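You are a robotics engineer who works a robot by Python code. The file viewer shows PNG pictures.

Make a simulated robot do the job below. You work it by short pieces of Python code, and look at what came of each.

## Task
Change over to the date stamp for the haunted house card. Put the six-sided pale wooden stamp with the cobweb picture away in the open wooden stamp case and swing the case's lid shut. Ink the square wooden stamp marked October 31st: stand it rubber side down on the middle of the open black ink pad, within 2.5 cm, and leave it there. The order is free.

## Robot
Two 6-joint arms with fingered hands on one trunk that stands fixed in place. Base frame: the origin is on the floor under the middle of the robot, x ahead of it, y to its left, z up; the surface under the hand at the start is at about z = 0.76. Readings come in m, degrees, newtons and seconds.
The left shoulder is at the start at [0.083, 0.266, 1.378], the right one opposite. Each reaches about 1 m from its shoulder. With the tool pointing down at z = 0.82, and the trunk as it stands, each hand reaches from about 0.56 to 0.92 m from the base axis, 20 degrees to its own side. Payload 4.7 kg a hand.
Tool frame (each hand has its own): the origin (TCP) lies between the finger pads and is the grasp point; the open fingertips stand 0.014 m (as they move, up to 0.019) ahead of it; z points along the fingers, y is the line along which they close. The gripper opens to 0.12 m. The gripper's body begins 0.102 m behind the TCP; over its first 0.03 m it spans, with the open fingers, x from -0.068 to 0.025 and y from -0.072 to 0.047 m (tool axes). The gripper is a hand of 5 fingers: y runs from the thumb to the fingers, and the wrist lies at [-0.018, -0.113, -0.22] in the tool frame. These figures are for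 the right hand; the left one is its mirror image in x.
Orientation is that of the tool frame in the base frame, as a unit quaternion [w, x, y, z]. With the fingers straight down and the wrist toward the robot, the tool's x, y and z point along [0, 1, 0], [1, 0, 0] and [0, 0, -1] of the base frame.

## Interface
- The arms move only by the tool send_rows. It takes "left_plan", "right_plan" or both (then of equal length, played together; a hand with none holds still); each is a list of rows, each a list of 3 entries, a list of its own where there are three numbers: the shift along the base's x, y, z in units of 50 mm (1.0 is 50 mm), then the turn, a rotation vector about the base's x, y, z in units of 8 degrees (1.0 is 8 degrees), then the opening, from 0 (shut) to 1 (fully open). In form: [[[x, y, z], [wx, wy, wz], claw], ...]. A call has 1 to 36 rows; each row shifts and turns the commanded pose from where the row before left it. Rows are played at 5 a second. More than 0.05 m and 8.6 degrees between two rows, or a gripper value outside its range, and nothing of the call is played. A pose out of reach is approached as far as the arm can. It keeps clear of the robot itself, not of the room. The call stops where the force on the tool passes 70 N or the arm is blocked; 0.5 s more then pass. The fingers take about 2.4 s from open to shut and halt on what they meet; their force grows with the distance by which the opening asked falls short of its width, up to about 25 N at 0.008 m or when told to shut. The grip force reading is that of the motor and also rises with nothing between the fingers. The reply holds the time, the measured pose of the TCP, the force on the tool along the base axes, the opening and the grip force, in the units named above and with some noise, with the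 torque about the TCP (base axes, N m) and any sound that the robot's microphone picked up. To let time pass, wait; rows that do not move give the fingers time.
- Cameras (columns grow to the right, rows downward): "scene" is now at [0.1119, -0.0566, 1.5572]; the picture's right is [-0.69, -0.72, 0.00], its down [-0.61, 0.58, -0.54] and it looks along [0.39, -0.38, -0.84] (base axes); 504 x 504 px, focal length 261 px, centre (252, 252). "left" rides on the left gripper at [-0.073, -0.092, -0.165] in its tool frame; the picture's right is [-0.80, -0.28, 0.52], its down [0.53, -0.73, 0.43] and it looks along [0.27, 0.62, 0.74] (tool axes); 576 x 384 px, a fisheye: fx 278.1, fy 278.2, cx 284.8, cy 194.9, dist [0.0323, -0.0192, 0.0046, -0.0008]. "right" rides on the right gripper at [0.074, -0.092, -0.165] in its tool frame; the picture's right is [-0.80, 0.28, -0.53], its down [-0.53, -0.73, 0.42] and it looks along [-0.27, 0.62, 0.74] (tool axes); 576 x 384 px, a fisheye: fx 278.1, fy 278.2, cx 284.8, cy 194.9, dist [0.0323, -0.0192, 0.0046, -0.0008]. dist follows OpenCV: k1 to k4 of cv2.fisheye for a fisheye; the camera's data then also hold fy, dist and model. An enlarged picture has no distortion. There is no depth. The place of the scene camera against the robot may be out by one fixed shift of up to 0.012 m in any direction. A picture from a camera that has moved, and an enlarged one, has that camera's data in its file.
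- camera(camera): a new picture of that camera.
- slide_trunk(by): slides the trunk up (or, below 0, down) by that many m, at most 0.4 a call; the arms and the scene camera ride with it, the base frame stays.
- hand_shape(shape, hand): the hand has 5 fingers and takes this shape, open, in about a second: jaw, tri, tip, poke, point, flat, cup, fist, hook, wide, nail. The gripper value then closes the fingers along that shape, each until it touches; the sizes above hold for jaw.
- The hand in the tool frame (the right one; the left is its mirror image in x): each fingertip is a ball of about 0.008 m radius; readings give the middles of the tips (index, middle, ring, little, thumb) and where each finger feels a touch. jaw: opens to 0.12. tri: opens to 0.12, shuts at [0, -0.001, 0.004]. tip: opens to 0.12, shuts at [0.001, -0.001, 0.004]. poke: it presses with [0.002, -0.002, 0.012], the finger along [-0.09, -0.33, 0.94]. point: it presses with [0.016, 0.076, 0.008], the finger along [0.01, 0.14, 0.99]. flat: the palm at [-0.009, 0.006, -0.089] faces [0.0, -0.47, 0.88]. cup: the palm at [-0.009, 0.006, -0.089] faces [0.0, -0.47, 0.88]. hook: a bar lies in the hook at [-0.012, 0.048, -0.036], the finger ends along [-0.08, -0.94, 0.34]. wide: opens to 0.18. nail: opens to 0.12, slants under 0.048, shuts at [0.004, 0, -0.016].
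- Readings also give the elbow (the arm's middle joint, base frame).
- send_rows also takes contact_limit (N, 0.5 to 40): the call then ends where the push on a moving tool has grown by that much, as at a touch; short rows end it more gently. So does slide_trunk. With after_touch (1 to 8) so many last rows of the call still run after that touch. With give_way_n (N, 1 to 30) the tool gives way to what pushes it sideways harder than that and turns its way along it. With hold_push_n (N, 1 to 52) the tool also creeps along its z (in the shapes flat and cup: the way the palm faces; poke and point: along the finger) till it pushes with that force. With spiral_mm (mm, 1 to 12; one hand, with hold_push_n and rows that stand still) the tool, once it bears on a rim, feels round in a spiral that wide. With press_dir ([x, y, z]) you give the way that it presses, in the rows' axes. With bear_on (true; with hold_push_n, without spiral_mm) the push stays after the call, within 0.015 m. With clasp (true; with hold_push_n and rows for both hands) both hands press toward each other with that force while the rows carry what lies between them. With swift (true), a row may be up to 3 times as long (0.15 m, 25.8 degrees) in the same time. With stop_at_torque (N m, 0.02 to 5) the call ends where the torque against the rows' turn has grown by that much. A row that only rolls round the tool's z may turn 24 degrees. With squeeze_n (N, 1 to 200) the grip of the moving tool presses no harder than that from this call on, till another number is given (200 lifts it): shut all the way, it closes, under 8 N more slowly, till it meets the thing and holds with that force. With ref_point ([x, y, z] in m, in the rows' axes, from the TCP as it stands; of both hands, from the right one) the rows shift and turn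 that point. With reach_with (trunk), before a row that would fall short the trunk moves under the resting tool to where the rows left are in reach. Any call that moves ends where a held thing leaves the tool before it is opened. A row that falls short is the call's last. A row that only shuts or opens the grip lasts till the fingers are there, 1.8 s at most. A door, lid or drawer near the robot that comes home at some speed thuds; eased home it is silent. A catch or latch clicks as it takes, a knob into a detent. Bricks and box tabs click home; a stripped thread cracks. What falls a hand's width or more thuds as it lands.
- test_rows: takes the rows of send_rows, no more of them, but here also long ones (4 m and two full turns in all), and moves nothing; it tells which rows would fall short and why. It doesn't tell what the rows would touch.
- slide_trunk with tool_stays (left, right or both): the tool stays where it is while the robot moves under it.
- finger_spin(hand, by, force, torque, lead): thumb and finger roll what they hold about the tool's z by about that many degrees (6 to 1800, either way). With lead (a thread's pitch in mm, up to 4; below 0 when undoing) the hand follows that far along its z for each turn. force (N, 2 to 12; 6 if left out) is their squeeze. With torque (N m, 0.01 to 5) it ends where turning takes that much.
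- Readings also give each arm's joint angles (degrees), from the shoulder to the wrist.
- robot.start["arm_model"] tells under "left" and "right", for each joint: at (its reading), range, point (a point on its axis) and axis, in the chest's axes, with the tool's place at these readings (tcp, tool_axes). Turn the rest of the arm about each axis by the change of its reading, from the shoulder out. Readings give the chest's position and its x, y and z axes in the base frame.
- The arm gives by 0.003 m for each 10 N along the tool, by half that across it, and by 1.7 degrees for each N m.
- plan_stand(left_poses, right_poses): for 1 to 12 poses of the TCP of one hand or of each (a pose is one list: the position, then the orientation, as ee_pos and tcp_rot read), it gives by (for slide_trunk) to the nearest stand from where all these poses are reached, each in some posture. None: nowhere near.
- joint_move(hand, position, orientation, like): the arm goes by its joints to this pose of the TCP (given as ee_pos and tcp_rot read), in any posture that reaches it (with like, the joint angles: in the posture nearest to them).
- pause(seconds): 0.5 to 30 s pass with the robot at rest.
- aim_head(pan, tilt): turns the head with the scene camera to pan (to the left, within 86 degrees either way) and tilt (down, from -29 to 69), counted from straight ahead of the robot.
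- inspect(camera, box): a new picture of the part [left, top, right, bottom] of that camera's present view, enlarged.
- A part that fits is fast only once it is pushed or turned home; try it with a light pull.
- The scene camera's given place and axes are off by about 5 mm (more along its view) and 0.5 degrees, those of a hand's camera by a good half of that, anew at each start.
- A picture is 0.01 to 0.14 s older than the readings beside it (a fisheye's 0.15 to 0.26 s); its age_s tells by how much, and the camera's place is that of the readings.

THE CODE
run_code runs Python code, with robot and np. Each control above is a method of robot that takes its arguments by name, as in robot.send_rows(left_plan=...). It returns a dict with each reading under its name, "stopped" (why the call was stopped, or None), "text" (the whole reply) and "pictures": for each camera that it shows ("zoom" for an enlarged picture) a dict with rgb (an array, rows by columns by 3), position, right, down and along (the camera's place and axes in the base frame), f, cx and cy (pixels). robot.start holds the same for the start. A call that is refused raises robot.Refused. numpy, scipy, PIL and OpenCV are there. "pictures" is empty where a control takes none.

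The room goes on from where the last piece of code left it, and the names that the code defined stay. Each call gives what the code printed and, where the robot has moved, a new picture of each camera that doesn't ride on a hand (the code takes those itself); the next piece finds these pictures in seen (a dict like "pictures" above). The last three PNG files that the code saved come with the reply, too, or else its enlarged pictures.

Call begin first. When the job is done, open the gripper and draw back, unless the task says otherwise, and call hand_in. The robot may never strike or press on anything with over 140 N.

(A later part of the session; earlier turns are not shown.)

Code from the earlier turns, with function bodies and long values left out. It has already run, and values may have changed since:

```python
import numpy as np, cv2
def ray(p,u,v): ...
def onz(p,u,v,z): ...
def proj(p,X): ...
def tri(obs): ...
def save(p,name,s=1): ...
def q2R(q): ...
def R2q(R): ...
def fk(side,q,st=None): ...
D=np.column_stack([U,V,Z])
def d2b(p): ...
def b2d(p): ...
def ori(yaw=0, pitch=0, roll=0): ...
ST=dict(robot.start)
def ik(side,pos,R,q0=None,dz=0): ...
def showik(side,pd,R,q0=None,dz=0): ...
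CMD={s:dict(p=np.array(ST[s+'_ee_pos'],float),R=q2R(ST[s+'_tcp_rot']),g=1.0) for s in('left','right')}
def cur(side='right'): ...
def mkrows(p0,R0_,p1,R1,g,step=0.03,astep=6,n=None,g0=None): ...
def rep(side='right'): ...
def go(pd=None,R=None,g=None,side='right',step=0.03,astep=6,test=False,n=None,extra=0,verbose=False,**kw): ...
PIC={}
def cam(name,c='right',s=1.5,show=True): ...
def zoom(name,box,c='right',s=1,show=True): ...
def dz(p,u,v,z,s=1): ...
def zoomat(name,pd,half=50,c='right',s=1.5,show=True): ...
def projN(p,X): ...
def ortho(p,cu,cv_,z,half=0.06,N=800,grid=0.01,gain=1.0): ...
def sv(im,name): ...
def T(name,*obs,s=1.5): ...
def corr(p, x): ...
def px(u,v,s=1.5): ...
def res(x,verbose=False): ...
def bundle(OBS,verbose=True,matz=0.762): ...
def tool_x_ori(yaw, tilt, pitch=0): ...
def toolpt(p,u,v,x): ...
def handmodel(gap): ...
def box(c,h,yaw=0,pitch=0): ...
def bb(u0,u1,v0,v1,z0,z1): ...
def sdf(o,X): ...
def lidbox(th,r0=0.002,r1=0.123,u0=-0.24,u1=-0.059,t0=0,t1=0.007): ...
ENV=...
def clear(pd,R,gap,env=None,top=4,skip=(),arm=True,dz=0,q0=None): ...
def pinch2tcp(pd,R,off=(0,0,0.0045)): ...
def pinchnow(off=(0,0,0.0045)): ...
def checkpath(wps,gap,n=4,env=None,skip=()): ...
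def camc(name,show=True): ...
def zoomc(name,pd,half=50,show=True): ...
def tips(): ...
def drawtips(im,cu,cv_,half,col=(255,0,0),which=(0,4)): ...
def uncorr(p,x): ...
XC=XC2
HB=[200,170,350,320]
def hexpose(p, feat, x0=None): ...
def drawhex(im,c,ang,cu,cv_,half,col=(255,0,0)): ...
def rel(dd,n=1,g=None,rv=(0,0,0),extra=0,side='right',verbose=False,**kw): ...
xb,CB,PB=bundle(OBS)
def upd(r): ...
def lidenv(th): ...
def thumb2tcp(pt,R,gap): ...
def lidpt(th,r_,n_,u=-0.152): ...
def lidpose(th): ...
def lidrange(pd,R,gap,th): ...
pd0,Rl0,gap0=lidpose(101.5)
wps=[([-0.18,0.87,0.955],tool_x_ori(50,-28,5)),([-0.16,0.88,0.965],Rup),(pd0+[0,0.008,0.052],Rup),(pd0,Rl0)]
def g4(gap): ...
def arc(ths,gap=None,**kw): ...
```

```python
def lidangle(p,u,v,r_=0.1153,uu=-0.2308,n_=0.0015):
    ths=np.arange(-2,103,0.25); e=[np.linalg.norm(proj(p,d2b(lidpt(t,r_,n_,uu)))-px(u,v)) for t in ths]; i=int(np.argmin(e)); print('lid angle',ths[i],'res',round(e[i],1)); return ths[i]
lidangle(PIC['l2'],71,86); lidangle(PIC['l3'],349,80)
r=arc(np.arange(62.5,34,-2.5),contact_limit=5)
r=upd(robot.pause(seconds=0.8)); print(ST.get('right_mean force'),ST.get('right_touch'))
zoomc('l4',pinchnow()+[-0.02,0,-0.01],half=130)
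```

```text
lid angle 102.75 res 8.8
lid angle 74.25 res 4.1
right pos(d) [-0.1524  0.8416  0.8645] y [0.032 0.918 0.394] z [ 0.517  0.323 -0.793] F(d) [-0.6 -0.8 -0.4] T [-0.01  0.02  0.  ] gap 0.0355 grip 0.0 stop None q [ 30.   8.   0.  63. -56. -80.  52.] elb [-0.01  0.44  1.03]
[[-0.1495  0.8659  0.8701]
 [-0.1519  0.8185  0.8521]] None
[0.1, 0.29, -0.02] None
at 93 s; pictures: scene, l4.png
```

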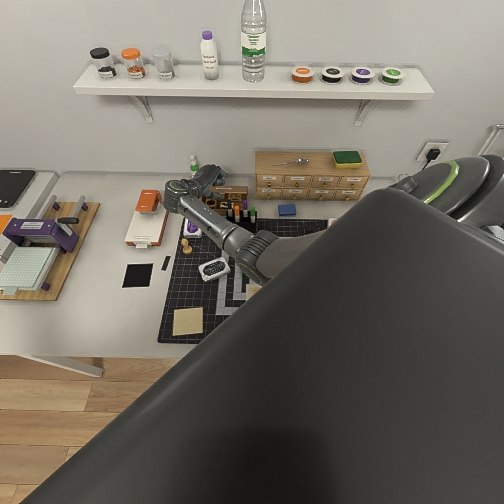

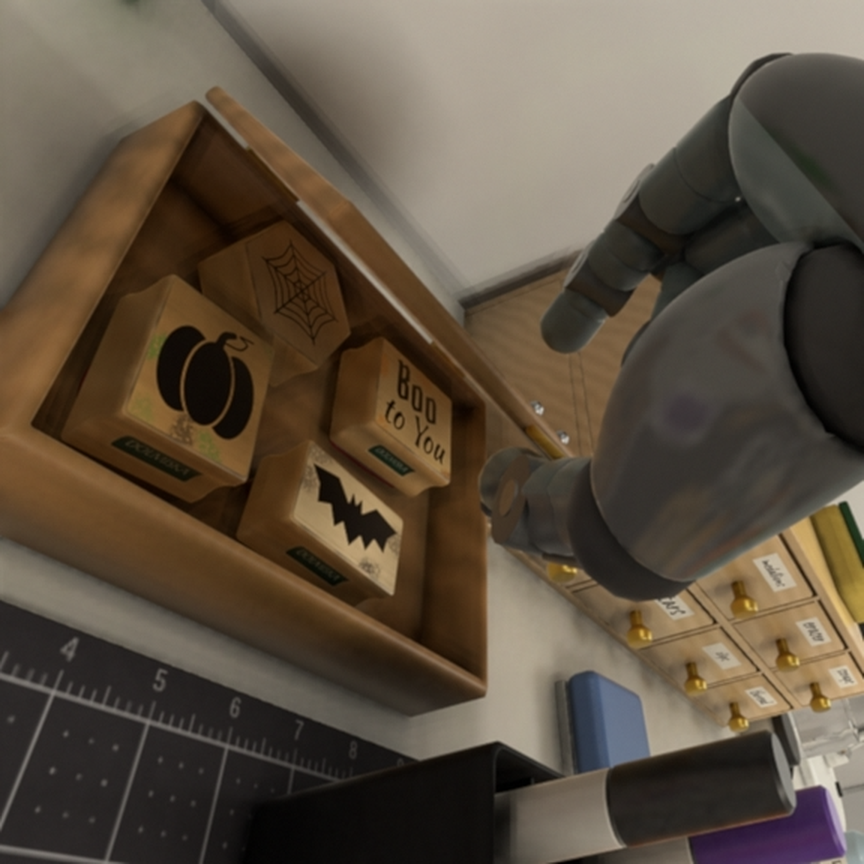

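```python
for gp in (0.040,0.046,0.052,0.058):
    r=arc([35,35],gap=gp)
r=arc(np.arange(33,9,-2.0),contact_limit=4)
r=upd(robot.pause(seconds=0.6)); print(ST.get('right_mean force'),ST.get('right_touch'))
zoomc('l5',pinchnow()+[-0.02,0,0.0],half=130)
zoomat('l5s',[-0.16,0.80,0.83],half=42,c='scene')
```

```text
right pos(d) [-0.151   0.8463  0.8673] y [0.029 0.922 0.386] z [ 0.527  0.314 -0.79 ] F(d) [ 0.4 -0.9 -0.2] T [-0.02 -0.02  0.02] gap 0.0385 grip 0.1 stop None q [ 31.   9.   0.  62. -56. -80.  52.] elb [-0.01  0.45  1.03]
[[-0.1483  0.8739  0.8741]
 [-0.1498  0.8195  0.8521]] [None, None, None, None, [0.0001, -0.0289, -0.0209]]
right pos(d) [-0.1519  0.8494  0.869 ] y [0.031 0.919 0.392] z [ 0.516  0.322 -0.794] F(d) [-0.1  0.1 -0.5] T [ 0.01 -0.    0.01] gap 0.046 grip 0.1 stop None q [ 31.   9.   0.  63. -56. -79.  52.] elb [-0.01  0.45  1.03]
[[-0.1481  0.8795  0.877 ]
 [-0.1517  0.8195  0.8532]] [None, None, None, None, [0.0002, -0.0325, -0.0207]]
right pos(d) [-0.1512  0.8504  0.8668] y [0.036 0.92  0.389] z [ 0.517  0.316 -0.795] F(d) [-0.6  0.4  0.8] T [ 0.01 -0.02  0.05] gap 0.0513 grip 0.1 stop None q [ 31.   9.   0.  62. -55. -79.  53.] elb [-0.01  0.45  1.03]
[[-0.1477  0.8838  0.8762]
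 [-0.1508  0.8184  0.8507]] [None, None, None, None, [0.0004, -0.0354, -0.0209]]
right pos(d) [-0.1517  0.8556  0.8719] y [0.029 0.92  0.391] z [ 0.523  0.32  -0.79 ] F(d) [ 0.8 -0.6 -0.3] T [ 0.03 -0.    0.01] gap 0.057 grip 0.0 stop None q [ 32.   9.   0.  61. -55. -79.  52.] elb [-0.01  0.46  1.03]
[[-0.1479  0.8908  0.8822]
 [-0.1505  0.8209  0.8535]] [None, None, None, None, [-0.0011, -0.0372, -0.0212]]
right pos(d) [-0.1569  0.8273  0.8247] y [0.034 0.912 0.409] z [ 0.534  0.329 -0.779] F(d) [ 0.3  0.6 -0.2] T [0.04 0.01 0.03] gap 0.057 grip 0.0 stop None q [ 30.   6.   0.  56. -61. -77.  60.] elb [-0.02  0.43  1.02]
[[-0.1529  0.8623  0.8357]
 [-0.1564  0.793   0.807 ]] None
[0.22, 0.03, -0.07] None
at 100 s; pictures: scene, l5.png, l5s.png
```

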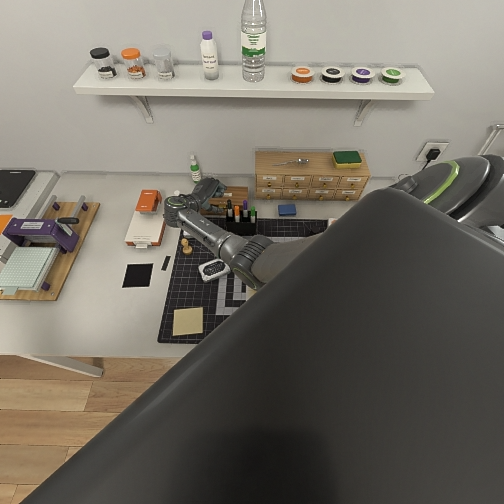

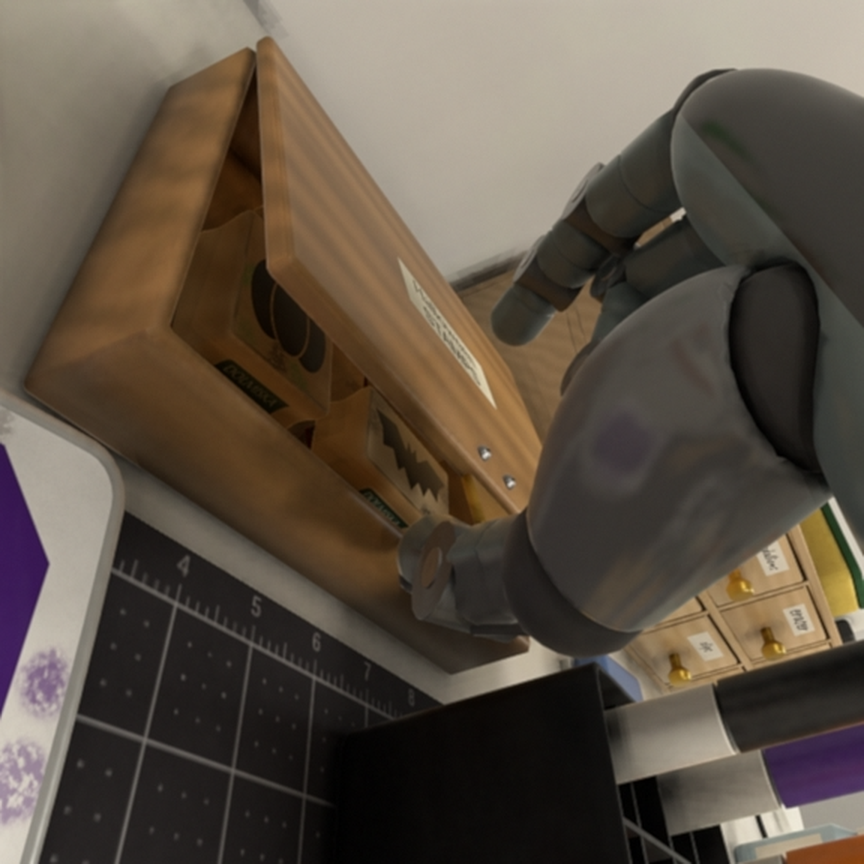

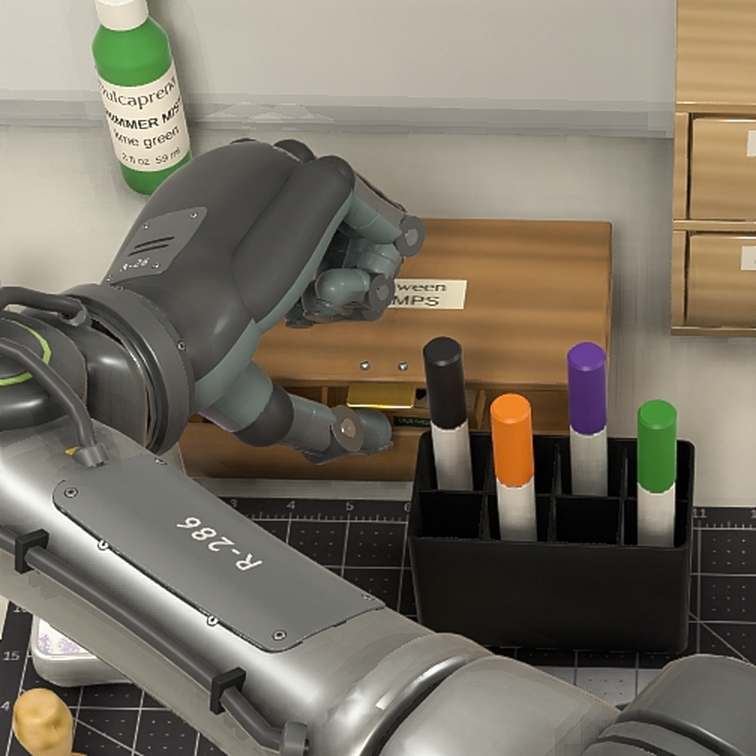

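```python
p0,Rn=cur(); p0=b2d(p0)
c,info=clear(p0+[0,-0.004,-0.026],Rn,0.06,lidenv(0),top=8,skip=('tab','pump','bat','boo','hex')); print(c,info)
print('cam',b2d(cur()[0]+Rn.as_matrix()@[0.074,-0.1,-0.175]))
r=rel([0,-0.003,-0.016],n=10,contact_limit=3,extra=1); print(tips()[[0,4]],ST.get('right_touch'))
zoomc('l6',pinchnow()+[-0.02,0,0.0],half=130)
r=rel([0,-0.002,-0.009],n=8,contact_limit=3,extra=2); print(tips()[[0,4]],ST.get('right_touch'))
zoomc('l7',pinchnow()+[-0.02,0,0.0],half=130)
zoomat('l7s',[-0.16,0.80,0.81],half=42,c='scene')
```

```text
[(2.2, 'lid', 'i1'), (7.7, 'wF', 't1'), (8.2, 'desk', 't1'), (17.8, 'holder', 't1'), (26.1, 'pen1', 'l2'), (31.8, 'knobL', 'cam'), (33.3, 'purple', 't3'), (51.9, 'wL', 't3')] q [ 32.   6.   0.  48. -62. -75.  65.] err 0.000 elb [-0.03  0.43  1.03]
cam [-0.3164  0.6967  0.885 ]
right pos(d) [-0.1572  0.8239  0.8083] y [0.034 0.913 0.406] z [ 0.534  0.327 -0.779] F(d) [ 0.4 -0.1 -1.1] T [ 0.    0.04 -0.01] gap 0.0571 grip 0.2 stop None q [ 31.   6.   0.  53. -62. -76.  62.] elb [-0.02  0.43  1.02]
[[-0.1532  0.8589  0.8192]
 [-0.1567  0.7896  0.7907]] [None, None, None, None, [-0.001, -0.034, -0.0101]]
right pos(d) [-0.1551  0.822   0.8007] y [0.034 0.913 0.406] z [ 0.534  0.327 -0.779] F(d) [-0.7 -0.4 -0.6] T [-0.01 -0.01 -0.01] gap 0.0575 grip 0.1 stop None q [ 31.   5.   0.  51. -62. -75.  64.] elb [-0.02  0.43  1.02]
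[[-0.151   0.857   0.8116]
 [-0.1558  0.7885  0.7823]] None
at 106 s; pictures: scene, l6.png, l7.png, l7s.png
```

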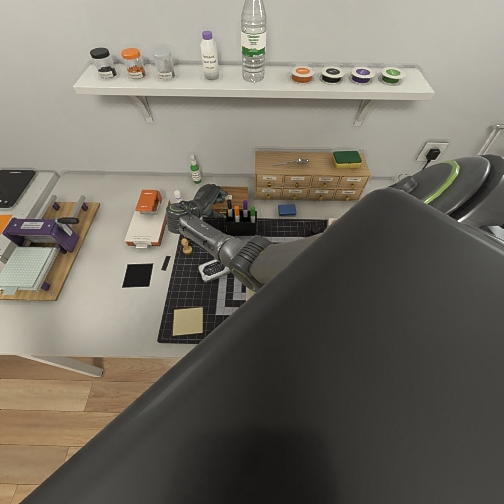

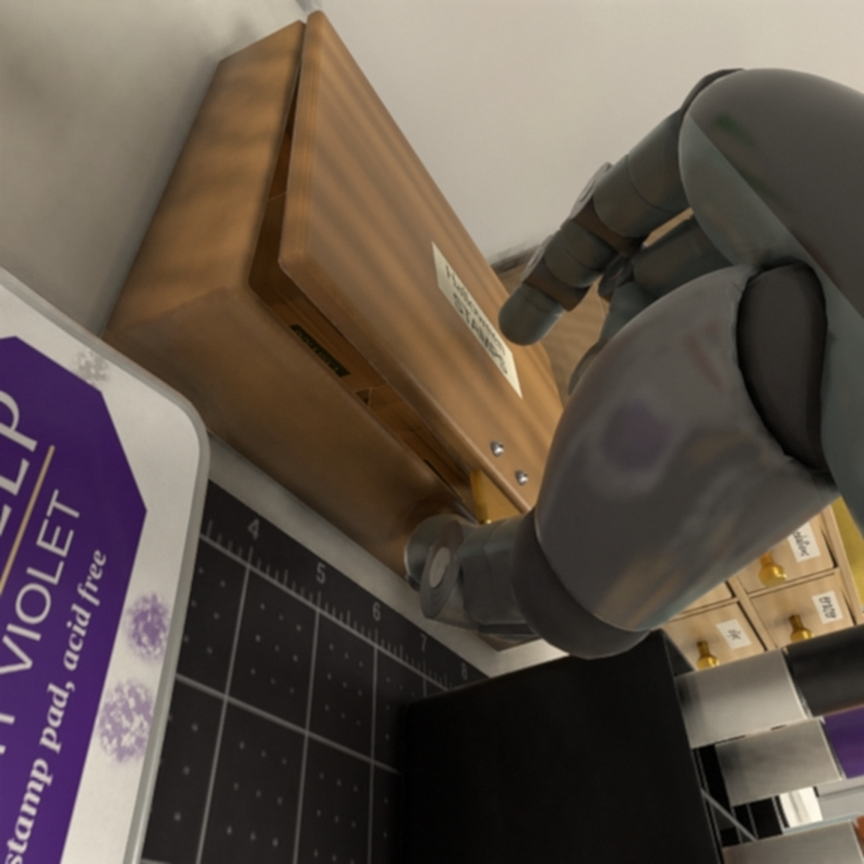

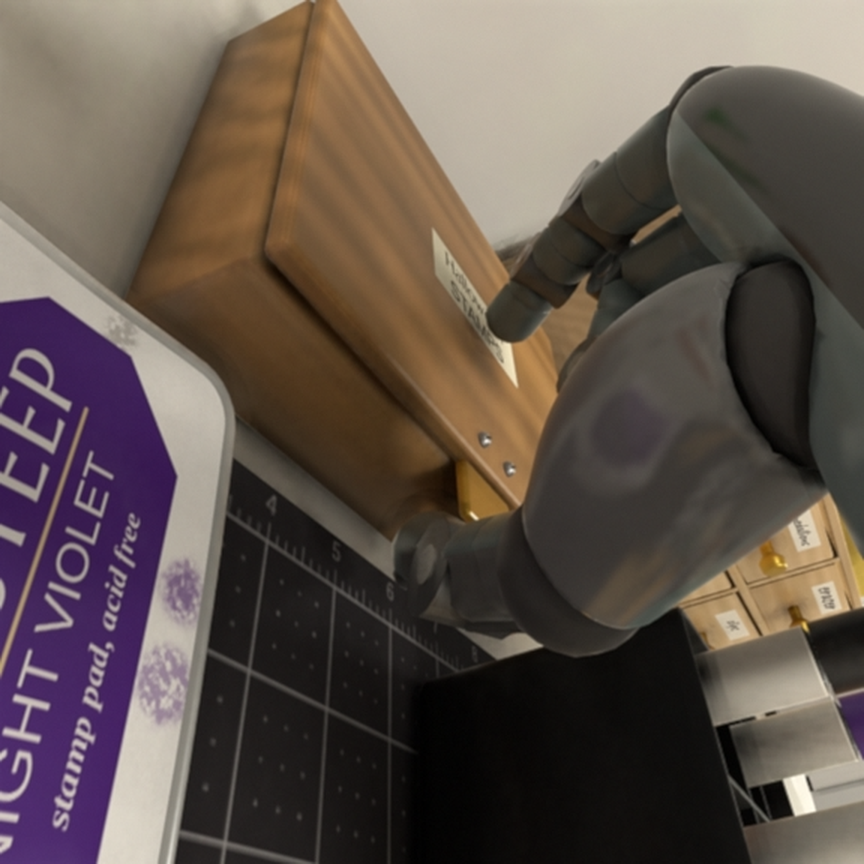

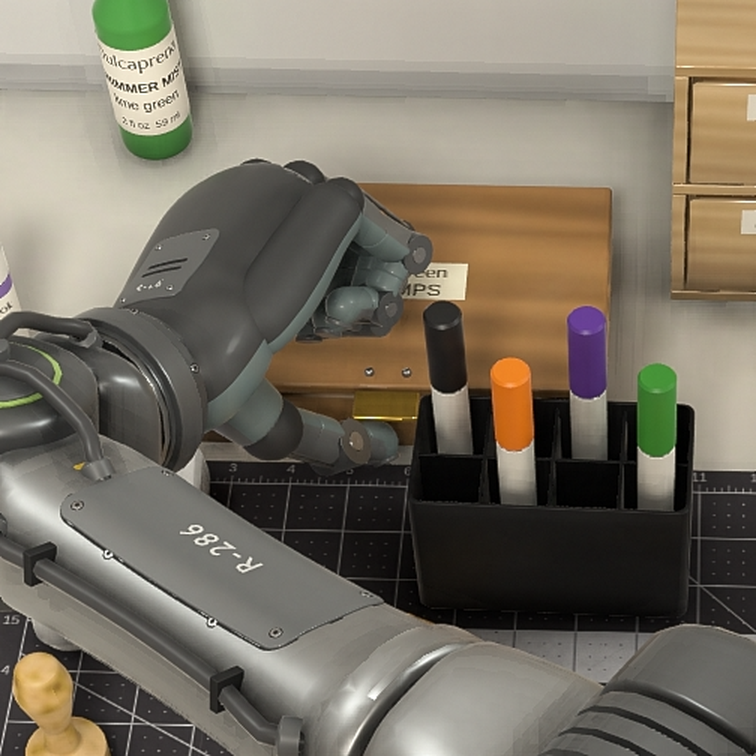

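```python
p0,Rn=cur(); p0=b2d(p0)
for d in ([-0.010,-0.004,0],[-0.020,-0.006,0.001],[-0.022,-0.008,0.02],[-0.022,-0.008,0.06],[-0.022,-0.008,0.13]):
    print(d,clear(p0+d,Rn,0.06,lidenv(0),top=5,skip=('pump','bat','boo','hex'))[0])
r=rel([-0.010,-0.004,0],n=6,contact_limit=3)
if not r['stopped']: r=rel([-0.011,-0.002,0.001],n=4,contact_limit=3,extra=1)
print(tips()[[0,4]],ST.get('right_touch'))
zoomc('l8',pinchnow()+[-0.0,0,0.0],half=130)
```

```text
[-0.01, -0.004, 0] [(3.2, 'tab', 't1'), (4.4, 'lid', 'i1'), (10.4, 'desk', 't1'), (12.9, 'wF', 't1'), (22.2, 'holder', 't1')]
[-0.02, -0.006, 0.001] [(5.4, 'lid', 'i1'), (8.2, 'tab', 't1'), (11.4, 'desk', 't1'), (14.9, 'wF', 't1'), (26.9, 'purple', 't3')]
[-0.022, -0.008, 0.02] [(8.8, 'tab', 't1'), (15.5, 'lid', 't1'), (18.7, 'wF', 't1'), (30.4, 'desk', 't1'), (32.5, 'holder', 't1')]
[-0.022, -0.008, 0.06] [(33.7, 'holder', 't1'), (39.6, 'tab', 't1'), (40.1, 'lid', 't1'), (43.3, 'pen1', 't1'), (47.0, 'wF', 't1')]
[-0.022, -0.008, 0.13] [(45.9, 'pen1', 't1'), (80.8, 'holder', 't1'), (81.9, 'pen2', 't1'), (98.3, 'pen3', 't1'), (106.1, 'lid', 't1')]
right pos(d) [-0.1674  0.8173  0.7994] y [0.034 0.913 0.406] z [ 0.534  0.327 -0.779] F(d) [ 0.5 -0.5 -0.2] T [-0.07  0.02  0.03] gap 0.0573 grip 0.0 stop None q [ 32.   5.   0.  49. -63. -76.  65.] elb [-0.03  0.43  1.03]
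right pos(d) [-0.1779  0.8158  0.8001] y [0.034 0.913 0.406] z [ 0.534  0.327 -0.779] F(d) [-1.5  0.1 -0.2] T [ 0.01 -0.01  0.  ] gap 0.0573 grip 0.1 stop None q [ 33.   4.   0.  47. -64. -76.  66.] elb [-0.05  0.43  1.03]
[[-0.1739  0.8507  0.811 ]
 [-0.1776  0.7818  0.7822]] None
at 109 s; pictures: scene, l8.png
```

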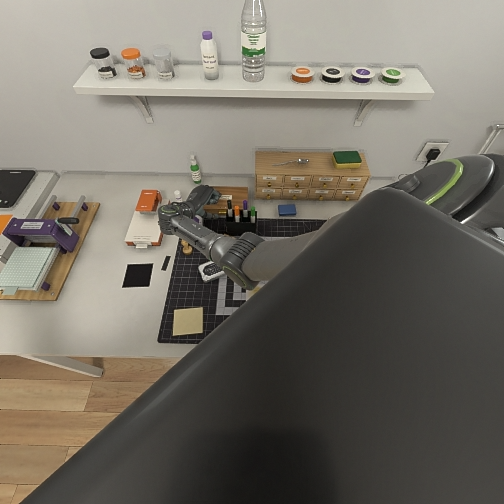

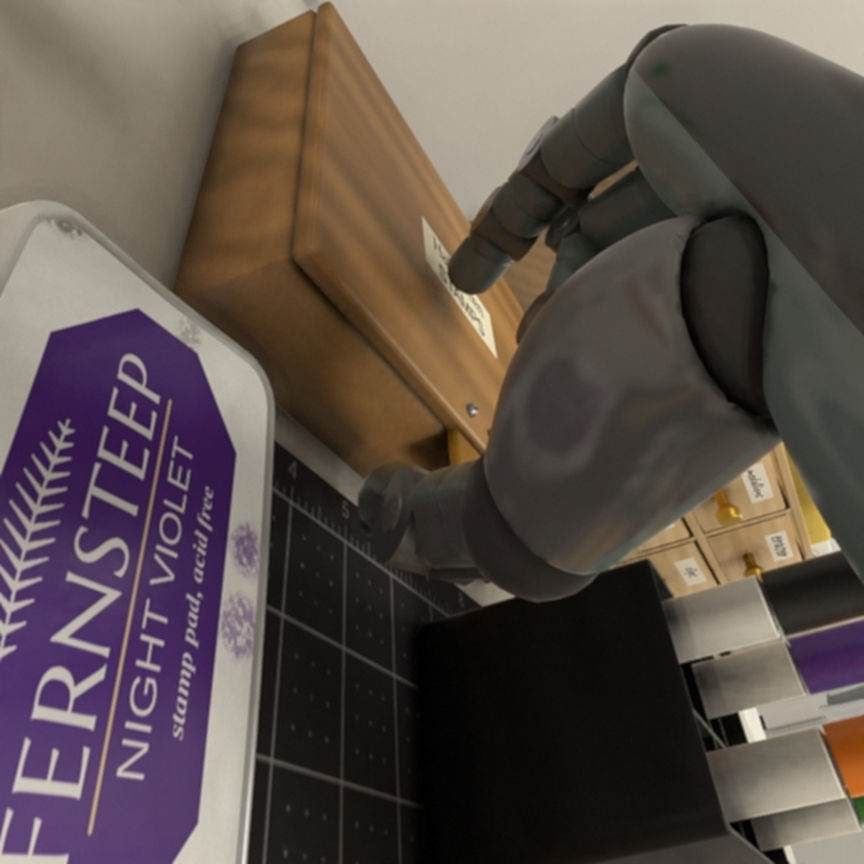

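```python
zoomc('l9',[-0.23,0.83,0.792],half=48)
r=rel([-0.002,-0.003,0.03],n=6,contact_limit=3)
r=rel([-0.005,-0.005,0.11],n=7)
ENV=lidenv(0); ENV['blid']=box([-0.1646,0.5586,0.765],[0.05,0.036,0.008],25)
DATE=np.array([-0.1305,0.667,0.7775]); Rd=tool_x_ori(66,-30)
wps=[([-0.19,0.68,0.94],tool_x_ori(30,-30,10)),(pinch2tcp(DATE+[-0.015,-0.025,0.11],Rd),Rd),(pinch2tcp(DATE+[0,-0.004,0.05],Rd),Rd),(pinch2tcp(DATE,Rd),Rd)]
checkpath(wps,0.06,n=3,skip=('desk',))
p0,Ra=cur(); rows=[]
for pd,R in wps:
    rows+=mkrows(p0,Ra,d2b(pd),R,0.5); p0,Ra=d2b(pd),R
print(robot.test_rows(right_plan=rows)['text'])
```

```text
right pos(d) [-0.1809  0.8138  0.8304] y [0.034 0.913 0.406] z [ 0.534  0.327 -0.779] F(d) [-0.  -0.3  0.9] T [-0.04 -0.01  0.  ] gap 0.0573 grip 0.0 stop None q [ 32.   4.   0.  55. -62. -79.  60.] elb [-0.03  0.42  1.02]
right pos(d) [-0.1857  0.8077  0.9413] y [0.034 0.913 0.406] z [ 0.534  0.327 -0.779] F(d) [-0.1 -0.2  0. ] T [0.01 0.01 0.03] gap 0.0573 grip 0.1 stop None q [ 32.   4.   0.  74. -60. -88.  42.] elb [-0.03  0.43  1.03]
[-0.187  0.765  0.941] [(54.1, 'pen1', 't1'), (77.5, 'pen2', 't1')] q [ 25.   1.   0.  88. -55. -84.  29.] err 0.000 elb [-0.01  0.39  1.  ]
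[-0.189  0.723  0.94 ] [(72.8, 'pen1', 't1'), (78.8, 'pen2', 't1')] q [ 20.  -1.   0.  99. -49. -82.  15.] err 0.000 elb [0.   0.35 0.98]
[-0.19  0.68  0.94] [(90.4, 'pen1', 'i1'), (96.8, 'pen2', 't1')] q [ 15.  -4.   0. 109. -41. -81.   1.] err 0.000 elb [0.02 0.31 0.97]
[-0.175  0.667  0.924] [(84.5, 'pen1', 'i1'), (86.7, 'pen2', 't1')] q [ 10.  -1.   0. 113. -29. -78. -10.] err 0.000 elb [0.06 0.3  0.96]
[-0.161  0.653  0.908] [(82.6, 'pen2', 't1'), (86.2, 'pen1', 'i1')] q [  6.   2.   0. 117. -17. -77. -20.] err 0.000 elb [0.1  0.3  0.95]
[-0.146  0.64   0.891] [(80.6, 'holder', 'i1'), (82.2, 'knobL', 'i1')] q [  3.   7.   0. 119.  -4. -76. -29.] err 0.000 elb [0.14 0.31 0.95]
[-0.141  0.647  0.871] [(62.4, 'holder', 'i1'), (72.1, 'knobL', 'i2')] q [  2.   8.   0. 116.  -3. -72. -29.] err 0.000 elb [0.15 0.31 0.95]
[-0.136  0.654  0.851] [(46.7, 'holder', 'i1'), (53.7, 'date', 'i1')] q [  1.   9.   0. 113.  -3. -69. -28.] err 0.000 elb [0.16 0.31 0.95]
[-0.131  0.661  0.831] [(33.9, 'date', 'i1'), (36.1, 'holder', 'i1')] q [  1.  10.   0. 109.  -2. -65. -28.] err 0.000 elb [0.17 0.31 0.95]
[-0.131  0.662  0.815] [(18.6, 'date', 'i1'), (35.1, 'holder', 'i1')] q [  0.   9.   0. 107.  -2. -62. -28.] err 0.000 elb [0.17 0.31 0.95]
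[-0.131  0.664  0.798] [(6.5, 'date', 'i1'), (34.1, 'holder', 'i1')] q [ -0.   9.   0. 104.  -3. -59. -28.] err 0.000 elb [0.17 0.3  0.95]
[-0.131  0.665  0.781] [(4.5, 'date', 't1'), (29.4, 'holder', 'l2')] q [ -0.   9.   0. 101.  -3. -56. -28.] err 0.000 elb [0.16 0.3  0.95]
every row is in reach
right fingertips at the last pose, as now bent (base frame): [[0.603, -0.361, 0.777], [0.556, -0.356, 0.834], [0.556, -0.368, 0.853], [0.558, -0.376, 0.866], [0.533, -0.387, 0.778]]
at 112 s; pictures: scene, l9.png
```

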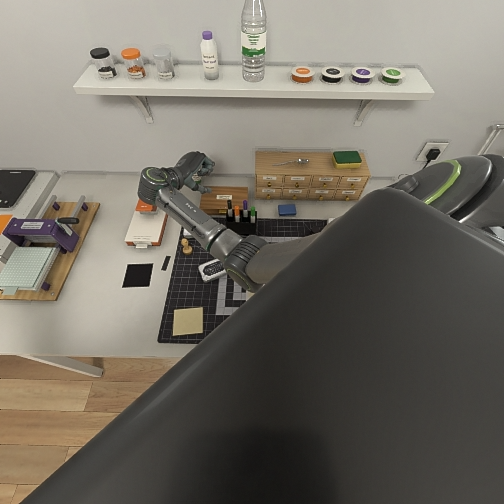

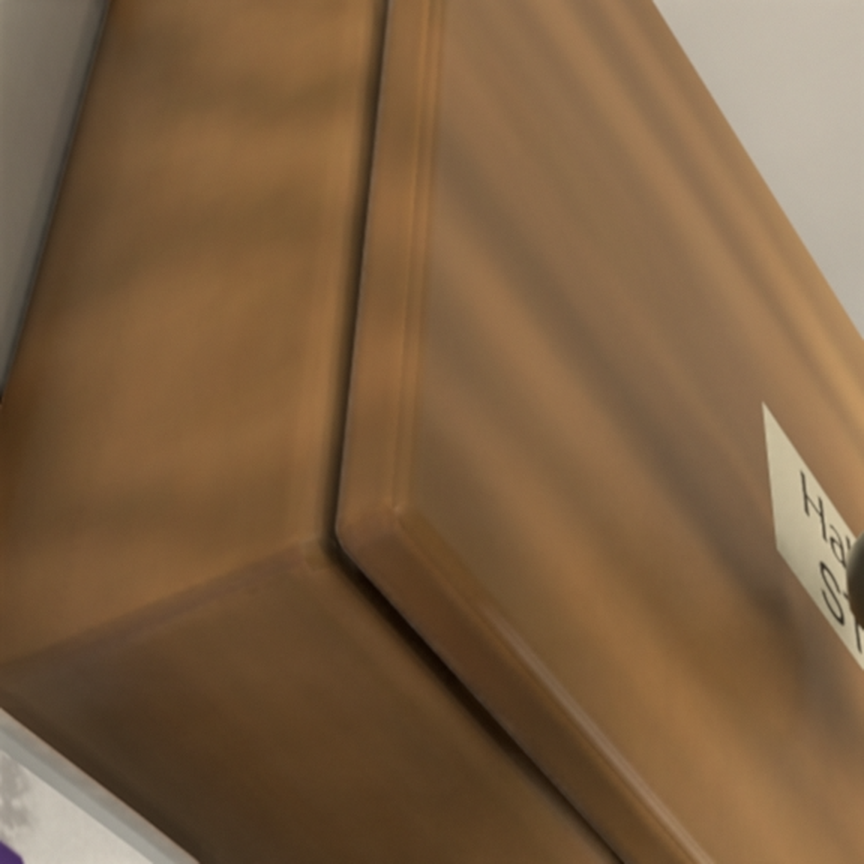

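```python
for pd,R in wps[:3]:
    r=go(pd,R,g=0.52,step=0.02,astep=4)
    if r['stopped']: break
r=go(extra=2); print(pinchnow())
p=zoomc('d4',DATE+[0,0,0.01],half=70)
sv(drawtips(ortho(p,-0.13,0.667,0.785,0.05,800,0.005),-0.13,0.667,0.05),'o1.png')
zoomat('d4s',[-0.12,0.66,0.83],half=42,c='scene')
```

```text
right pos(d) [-0.189   0.6802  0.9407] y [-0.49   0.854  0.175] z [ 0.361  0.382 -0.851] F(d) [-1.1  0.4  0. ] T [-0.05  0.05  0.01] gap 0.0616 grip 0.1 stop None q [ 14.  -4.   0. 110. -41. -81.   1.] elb [0.02 0.31 0.97]
right pos(d) [-0.1472  0.6409  0.891 ] y [-0.914  0.406  0.004] z [ 0.202  0.462 -0.864] F(d) [-0.3  0.5  1.1] T [ 0.    0.01 -0.01] gap 0.0616 grip 0.0 stop None q [  2.   6.   0. 119.  -5. -76. -30.] elb [0.14 0.31 0.95]
right pos(d) [-0.1311  0.6583  0.8309] y [-0.913  0.407 -0.   ] z [ 0.202  0.452 -0.869] F(d) [ 0.4 -0.1  0.2] T [0.01 0.04 0.  ] gap 0.0616 grip 0.1 stop None q [  0.   9.   0. 110.  -2. -65. -28.] elb [0.17 0.31 0.95]
right pos(d) [-0.1316  0.6581  0.831 ] y [-0.914  0.406 -0.001] z [ 0.203  0.455 -0.867] F(d) [-0.4 -0.7  0.3] T [ 0.01 -0.    0.01] gap 0.0616 grip 0.0 stop None q [  0.   9.   0. 110.  -2. -65. -28.] elb [0.17 0.3  0.95]
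[-0.1307  0.6601  0.8271]
at 121 s; pictures: scene, d4.png, o1.png, d4s.png
```

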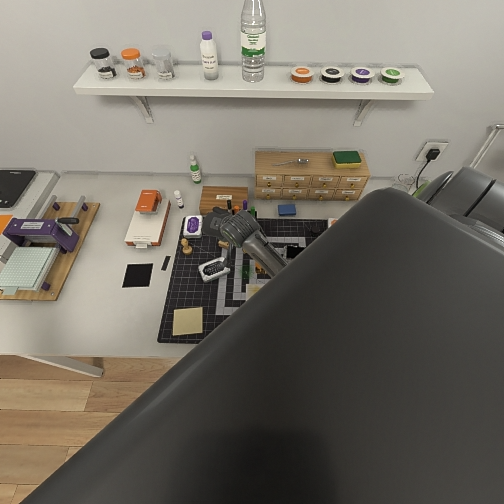

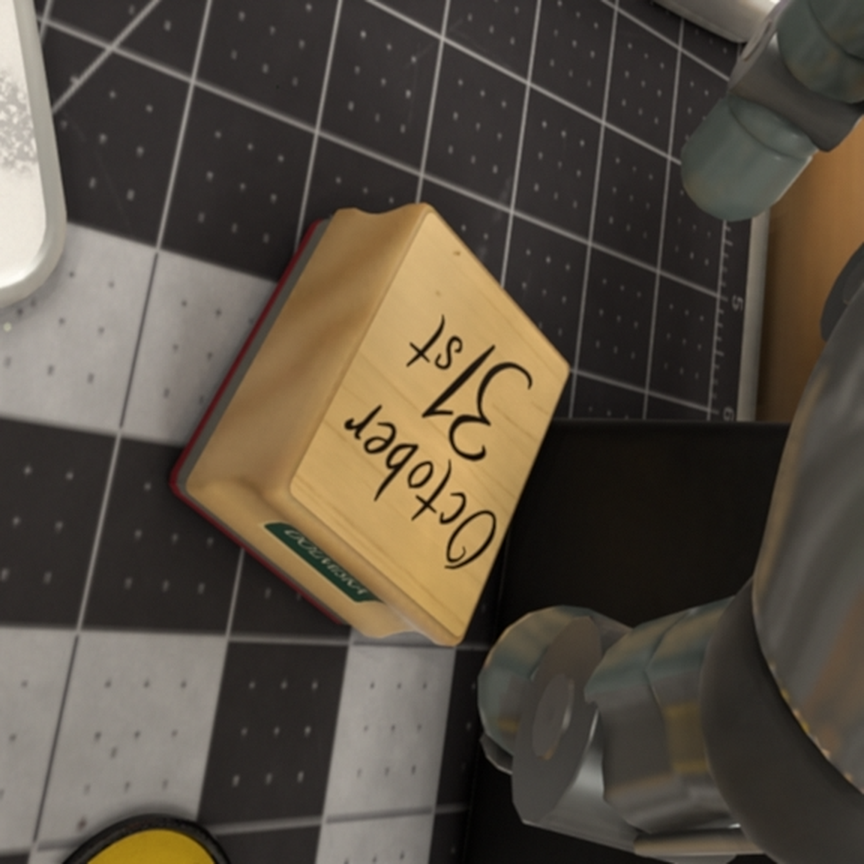

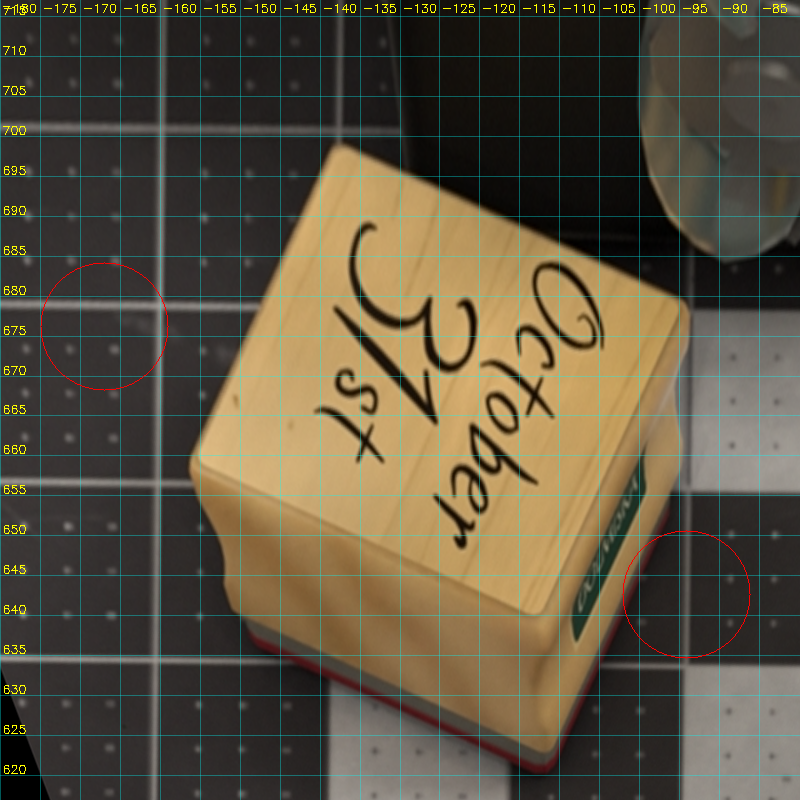

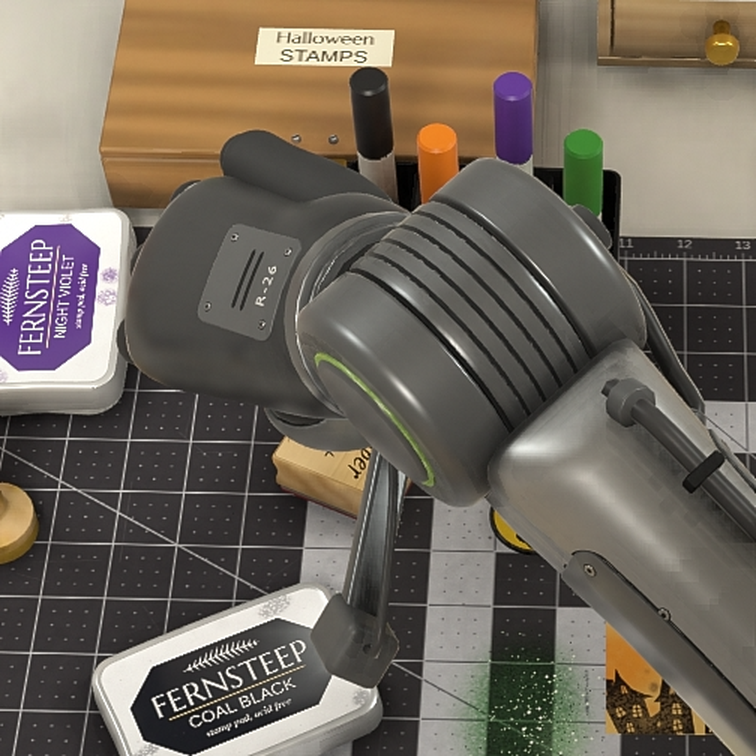

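```python
DATE=np.array([-0.130,0.6675,0.778])
r=go(pinch2tcp(DATE+[0,0,0.028],Rd),Rd,step=0.006,extra=1); print(pinchnow())
r=go(pinch2tcp(DATE,Rd),Rd,step=0.004,contact_limit=3,extra=1); print(pinchnow())
if not r['stopped']:
    if np.linalg.norm(pinchnow()-DATE)>0.002: r=go(pinch2tcp(DATE,Rd),Rd,step=0.002,contact_limit=3,extra=1); print(pinchnow())
    r=rel([0,0,0],g=0.0,extra=3,squeeze_n=8); print(ST.get('right_touch'),pinchnow())
zoom('d5',HB,s=1.5); PIC['d5']=corr(PIC['d5'],XC)
```

```text
right pos(d) [-0.1299  0.6659  0.8098] y [-0.914  0.406 -0.002] z [ 0.203  0.453 -0.868] F(d) [-0.5  0.2  0.3] T [ 0.01 -0.02  0.01] gap 0.0616 grip 0.0 stop None q [  0.   9.   0. 106.  -2. -61. -28.] elb [0.17 0.31 0.95]
[-0.129   0.6679  0.8059]
right pos(d) [-0.1324  0.6657  0.7819] y [-0.913  0.408  0.002] z [ 0.203  0.458 -0.866] F(d) [ 0.7 -1.1  0. ] T [0.01 0.04 0.  ] gap 0.0616 grip 0.0 stop None q [ -0.   8.   0. 102.  -3. -56. -28.] elb [0.17 0.3  0.95]
[-0.1315  0.6678  0.778 ]
right pos(d) [-0.1324  0.6657  0.7819] y [-0.913  0.408  0.002] z [ 0.203  0.458 -0.866] F(d) [0.1 0.5 0.8] T [ 0.01 -0.01  0.  ] gap 0.0448 grip 7.9 stop None q [ -0.   8.   0. 102.  -3. -56. -28.] elb [0.17 0.3  0.95]
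[[0.0004, 0.0239, 0.0042], None, None, None, [0.001, -0.0266, 0.0033]] [-0.1315  0.6678  0.778 ]
at 126 s; pictures: scene, d5.png
```

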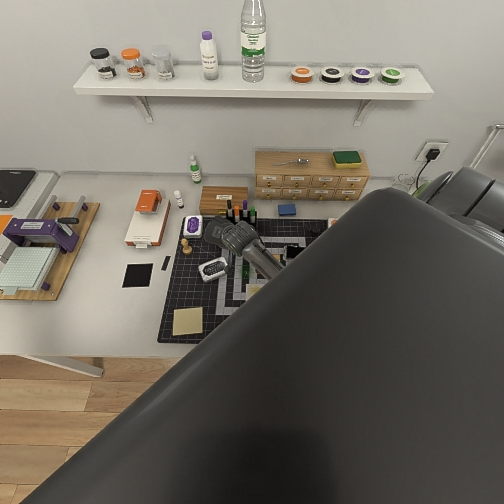

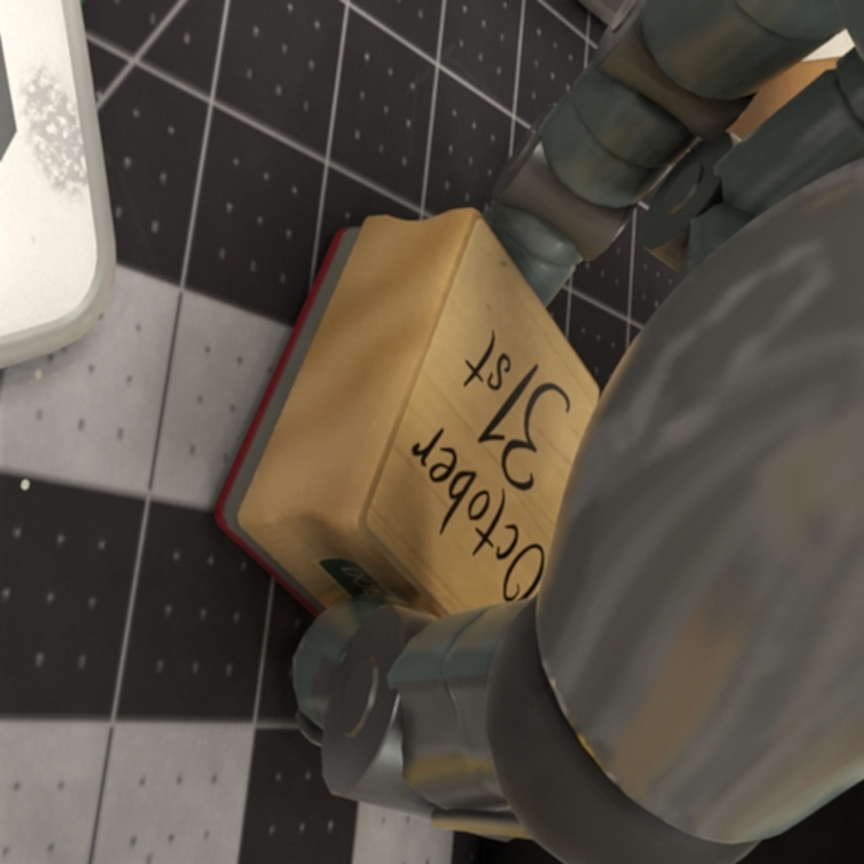

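```python
r=rel([0,-0.002,0.015],n=4)
r=rel([0,-0.012,0.04],n=4,extra=1); print(ST.get('right_touch'))
zoom('d6',HB,s=1.5)
ENV['jar']=bb(0.178,0.214,0.70,0.735,0.76,0.80)
PAD=np.mean([PB[k] for k in('padFL','padFR','padBR','padBL')],0); print(PAD)
Rq=tool_x_ori(85,-30)
wps=[(pinch2tcp([-0.06,0.62,0.85],tool_x_ori(72,-30)),tool_x_ori(72,-30)),(pinch2tcp([PAD[0],PAD[1],0.845],Rq),Rq)]
checkpath(wps+[(pinch2tcp([PAD[0],PAD[1],0.793],Rq),Rq)],0.05,n=3,skip=('desk','date'))
p0,Ra=cur(); rows=[]
for pd,R in wps+[(pinch2tcp([PAD[0],PAD[1],0.793],Rq),Rq)]:
    rows+=mkrows(p0,Ra,d2b(pd),R,0.0); p0,Ra=d2b(pd),R
t=robot.test_rows(right_plan=rows)['text']; print(t)
if 'every row is in reach' in t:
    for pd,R in wps:
        r=go(pd,R,step=0.015,astep=3)
        if r['stopped']: break
    r=go(extra=2); print(pinchnow(),ST.get('right_touch'))
    p=zoomc('q1',[PAD[0],PAD[1],0.80],half=95)
    sv(drawtips(ortho(p,PAD[0],PAD[1],0.7765,0.06,800,0.01),PAD[0],PAD[1],0.06),'o1.png')
```

```text
right pos(d) [-0.1312  0.6642  0.7966] y [-0.913  0.408  0.002] z [ 0.203  0.458 -0.866] F(d) [ 0.8  0.2 -0.4] T [-0.03  0.04  0.02] gap 0.0448 grip 8.3 stop None q [ -0.   9.   0. 104.  -3. -59. -28.] elb [0.17 0.3  0.95]
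right pos(d) [-0.1317  0.6524  0.8362] y [-0.913  0.408  0.003] z [ 0.202  0.46  -0.865] F(d) [1.1 0.6 0.4] T [0.   0.01 0.02] gap 0.0448 grip 8.0 stop None q [ -1.   8.   0. 112.  -3. -66. -29.] elb [0.16 0.3  0.95]
[[0.0003, 0.0239, 0.0045], None, None, None, [0.0, -0.0263, 0.0026]]
[0.126  0.6221 0.7764]
[-0.108  0.641  0.842] [(47.6, 'holder', 'i1'), (57.5, 'pen2', 'l1')] q [ -3.  10.   0. 115.   1. -66. -30.] err 0.000 elb [0.19 0.29 0.95]
[-0.084  0.629  0.848] [(60.8, 'holder', 'i1'), (62.4, 'pen2', 'l1')] q [ -6.  13.   0. 119.   4. -66. -31.] err 0.000 elb [0.22 0.29 0.96]
[-0.061  0.618  0.854] [(74.3, 'holder', 'i1'), (74.9, 'pen2', 'l1')] q [-10.  16.   0. 122.   8. -66. -32.] err 0.000 elb [0.25 0.29 0.96]
[0.001 0.619 0.852] [(75.4, 'pen4', 'l1'), (75.6, 'holder', 'i1')] q [-17.  27.   0. 123.  17. -59. -30.] err 0.000 elb [0.34 0.3  1.  ]
[0.064 0.619 0.851] [(90.1, 'holder', 'i1'), (93.6, 'pen4', 'l1')] q [-24.  38.   0. 123.  27. -48. -31.] err 0.000 elb [0.42 0.31 1.06]
[0.126 0.62  0.849] [(66.4, 'houseR', 't1'), (67.9, 'house', 't1')] q [-32.  48.   0. 119.  36. -34. -35.] err 0.000 elb [0.48 0.32 1.13]
[0.126 0.62  0.832] [(53.7, 'houseR', 't1'), (54.4, 'house', 't1')] q [-31.  46.   0. 117.  38. -34. -39.] err 0.000 elb [0.47 0.31 1.11]
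[0.126 0.62  0.814] [(43.0, 'house', 't1'), (43.2, 'houseR', 't2')] q [-30.  43.   0. 114.  39. -33. -43.] err 0.000 elb [0.47 0.3  1.1 ]
[0.126 0.62  0.797] [(29.9, 'houseR', 't2'), (30.8, 'house', 't2')] q [-30.  41.   0. 112.  41. -32. -47.] err 0.000 elb [0.46 0.3  1.09]
every row is in reach
right fingertips at the last pose, as now bent (base frame): [[0.378, -0.506, 0.794], [0.337, -0.505, 0.863], [0.343, -0.518, 0.88], [0.348, -0.525, 0.892], [0.332, -0.547, 0.794]]
right pos(d) [-0.0604  0.6167  0.8542] y [-0.952  0.305  0.003] z [ 0.151  0.48  -0.864] F(d) [-0.5 -0.5 -1.3] T [ 0.03 -0.    0.  ] gap 0.0448 grip 8.2 stop None q [-10.  15.   0. 123.   7. -66. -32.] elb [0.25 0.28 0.96]
right pos(d) [0.1265 0.622  0.8488] y [-0.996  0.092 -0.003] z [ 0.047  0.491 -0.87 ] F(d) [ 0.1 -0.3  0.3] T [-0.   -0.01  0.02] gap 0.0448 grip 8.0 stop None q [-32.  48.   0. 120.  36. -35. -34.] elb [0.48 0.33 1.13]
right pos(d) [0.1266 0.6222 0.8486] y [-0.996  0.092 -0.003] z [ 0.047  0.491 -0.87 ] F(d) [ 0.6 -0.3 -0.3] T [-0.01  0.01  0.03] gap 0.0448 grip 8.3 stop None q [-32.  48.   0. 120.  36. -35. -34.] elb [0.48 0.33 1.13]
[0.1268 0.6244 0.8447] [[0.0004, 0.0238, 0.0053], None, None, None, [0.0002, -0.0261, 0.0041]]
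at 135 s; pictures: scene, d6.png, q1.png, o1.png
```

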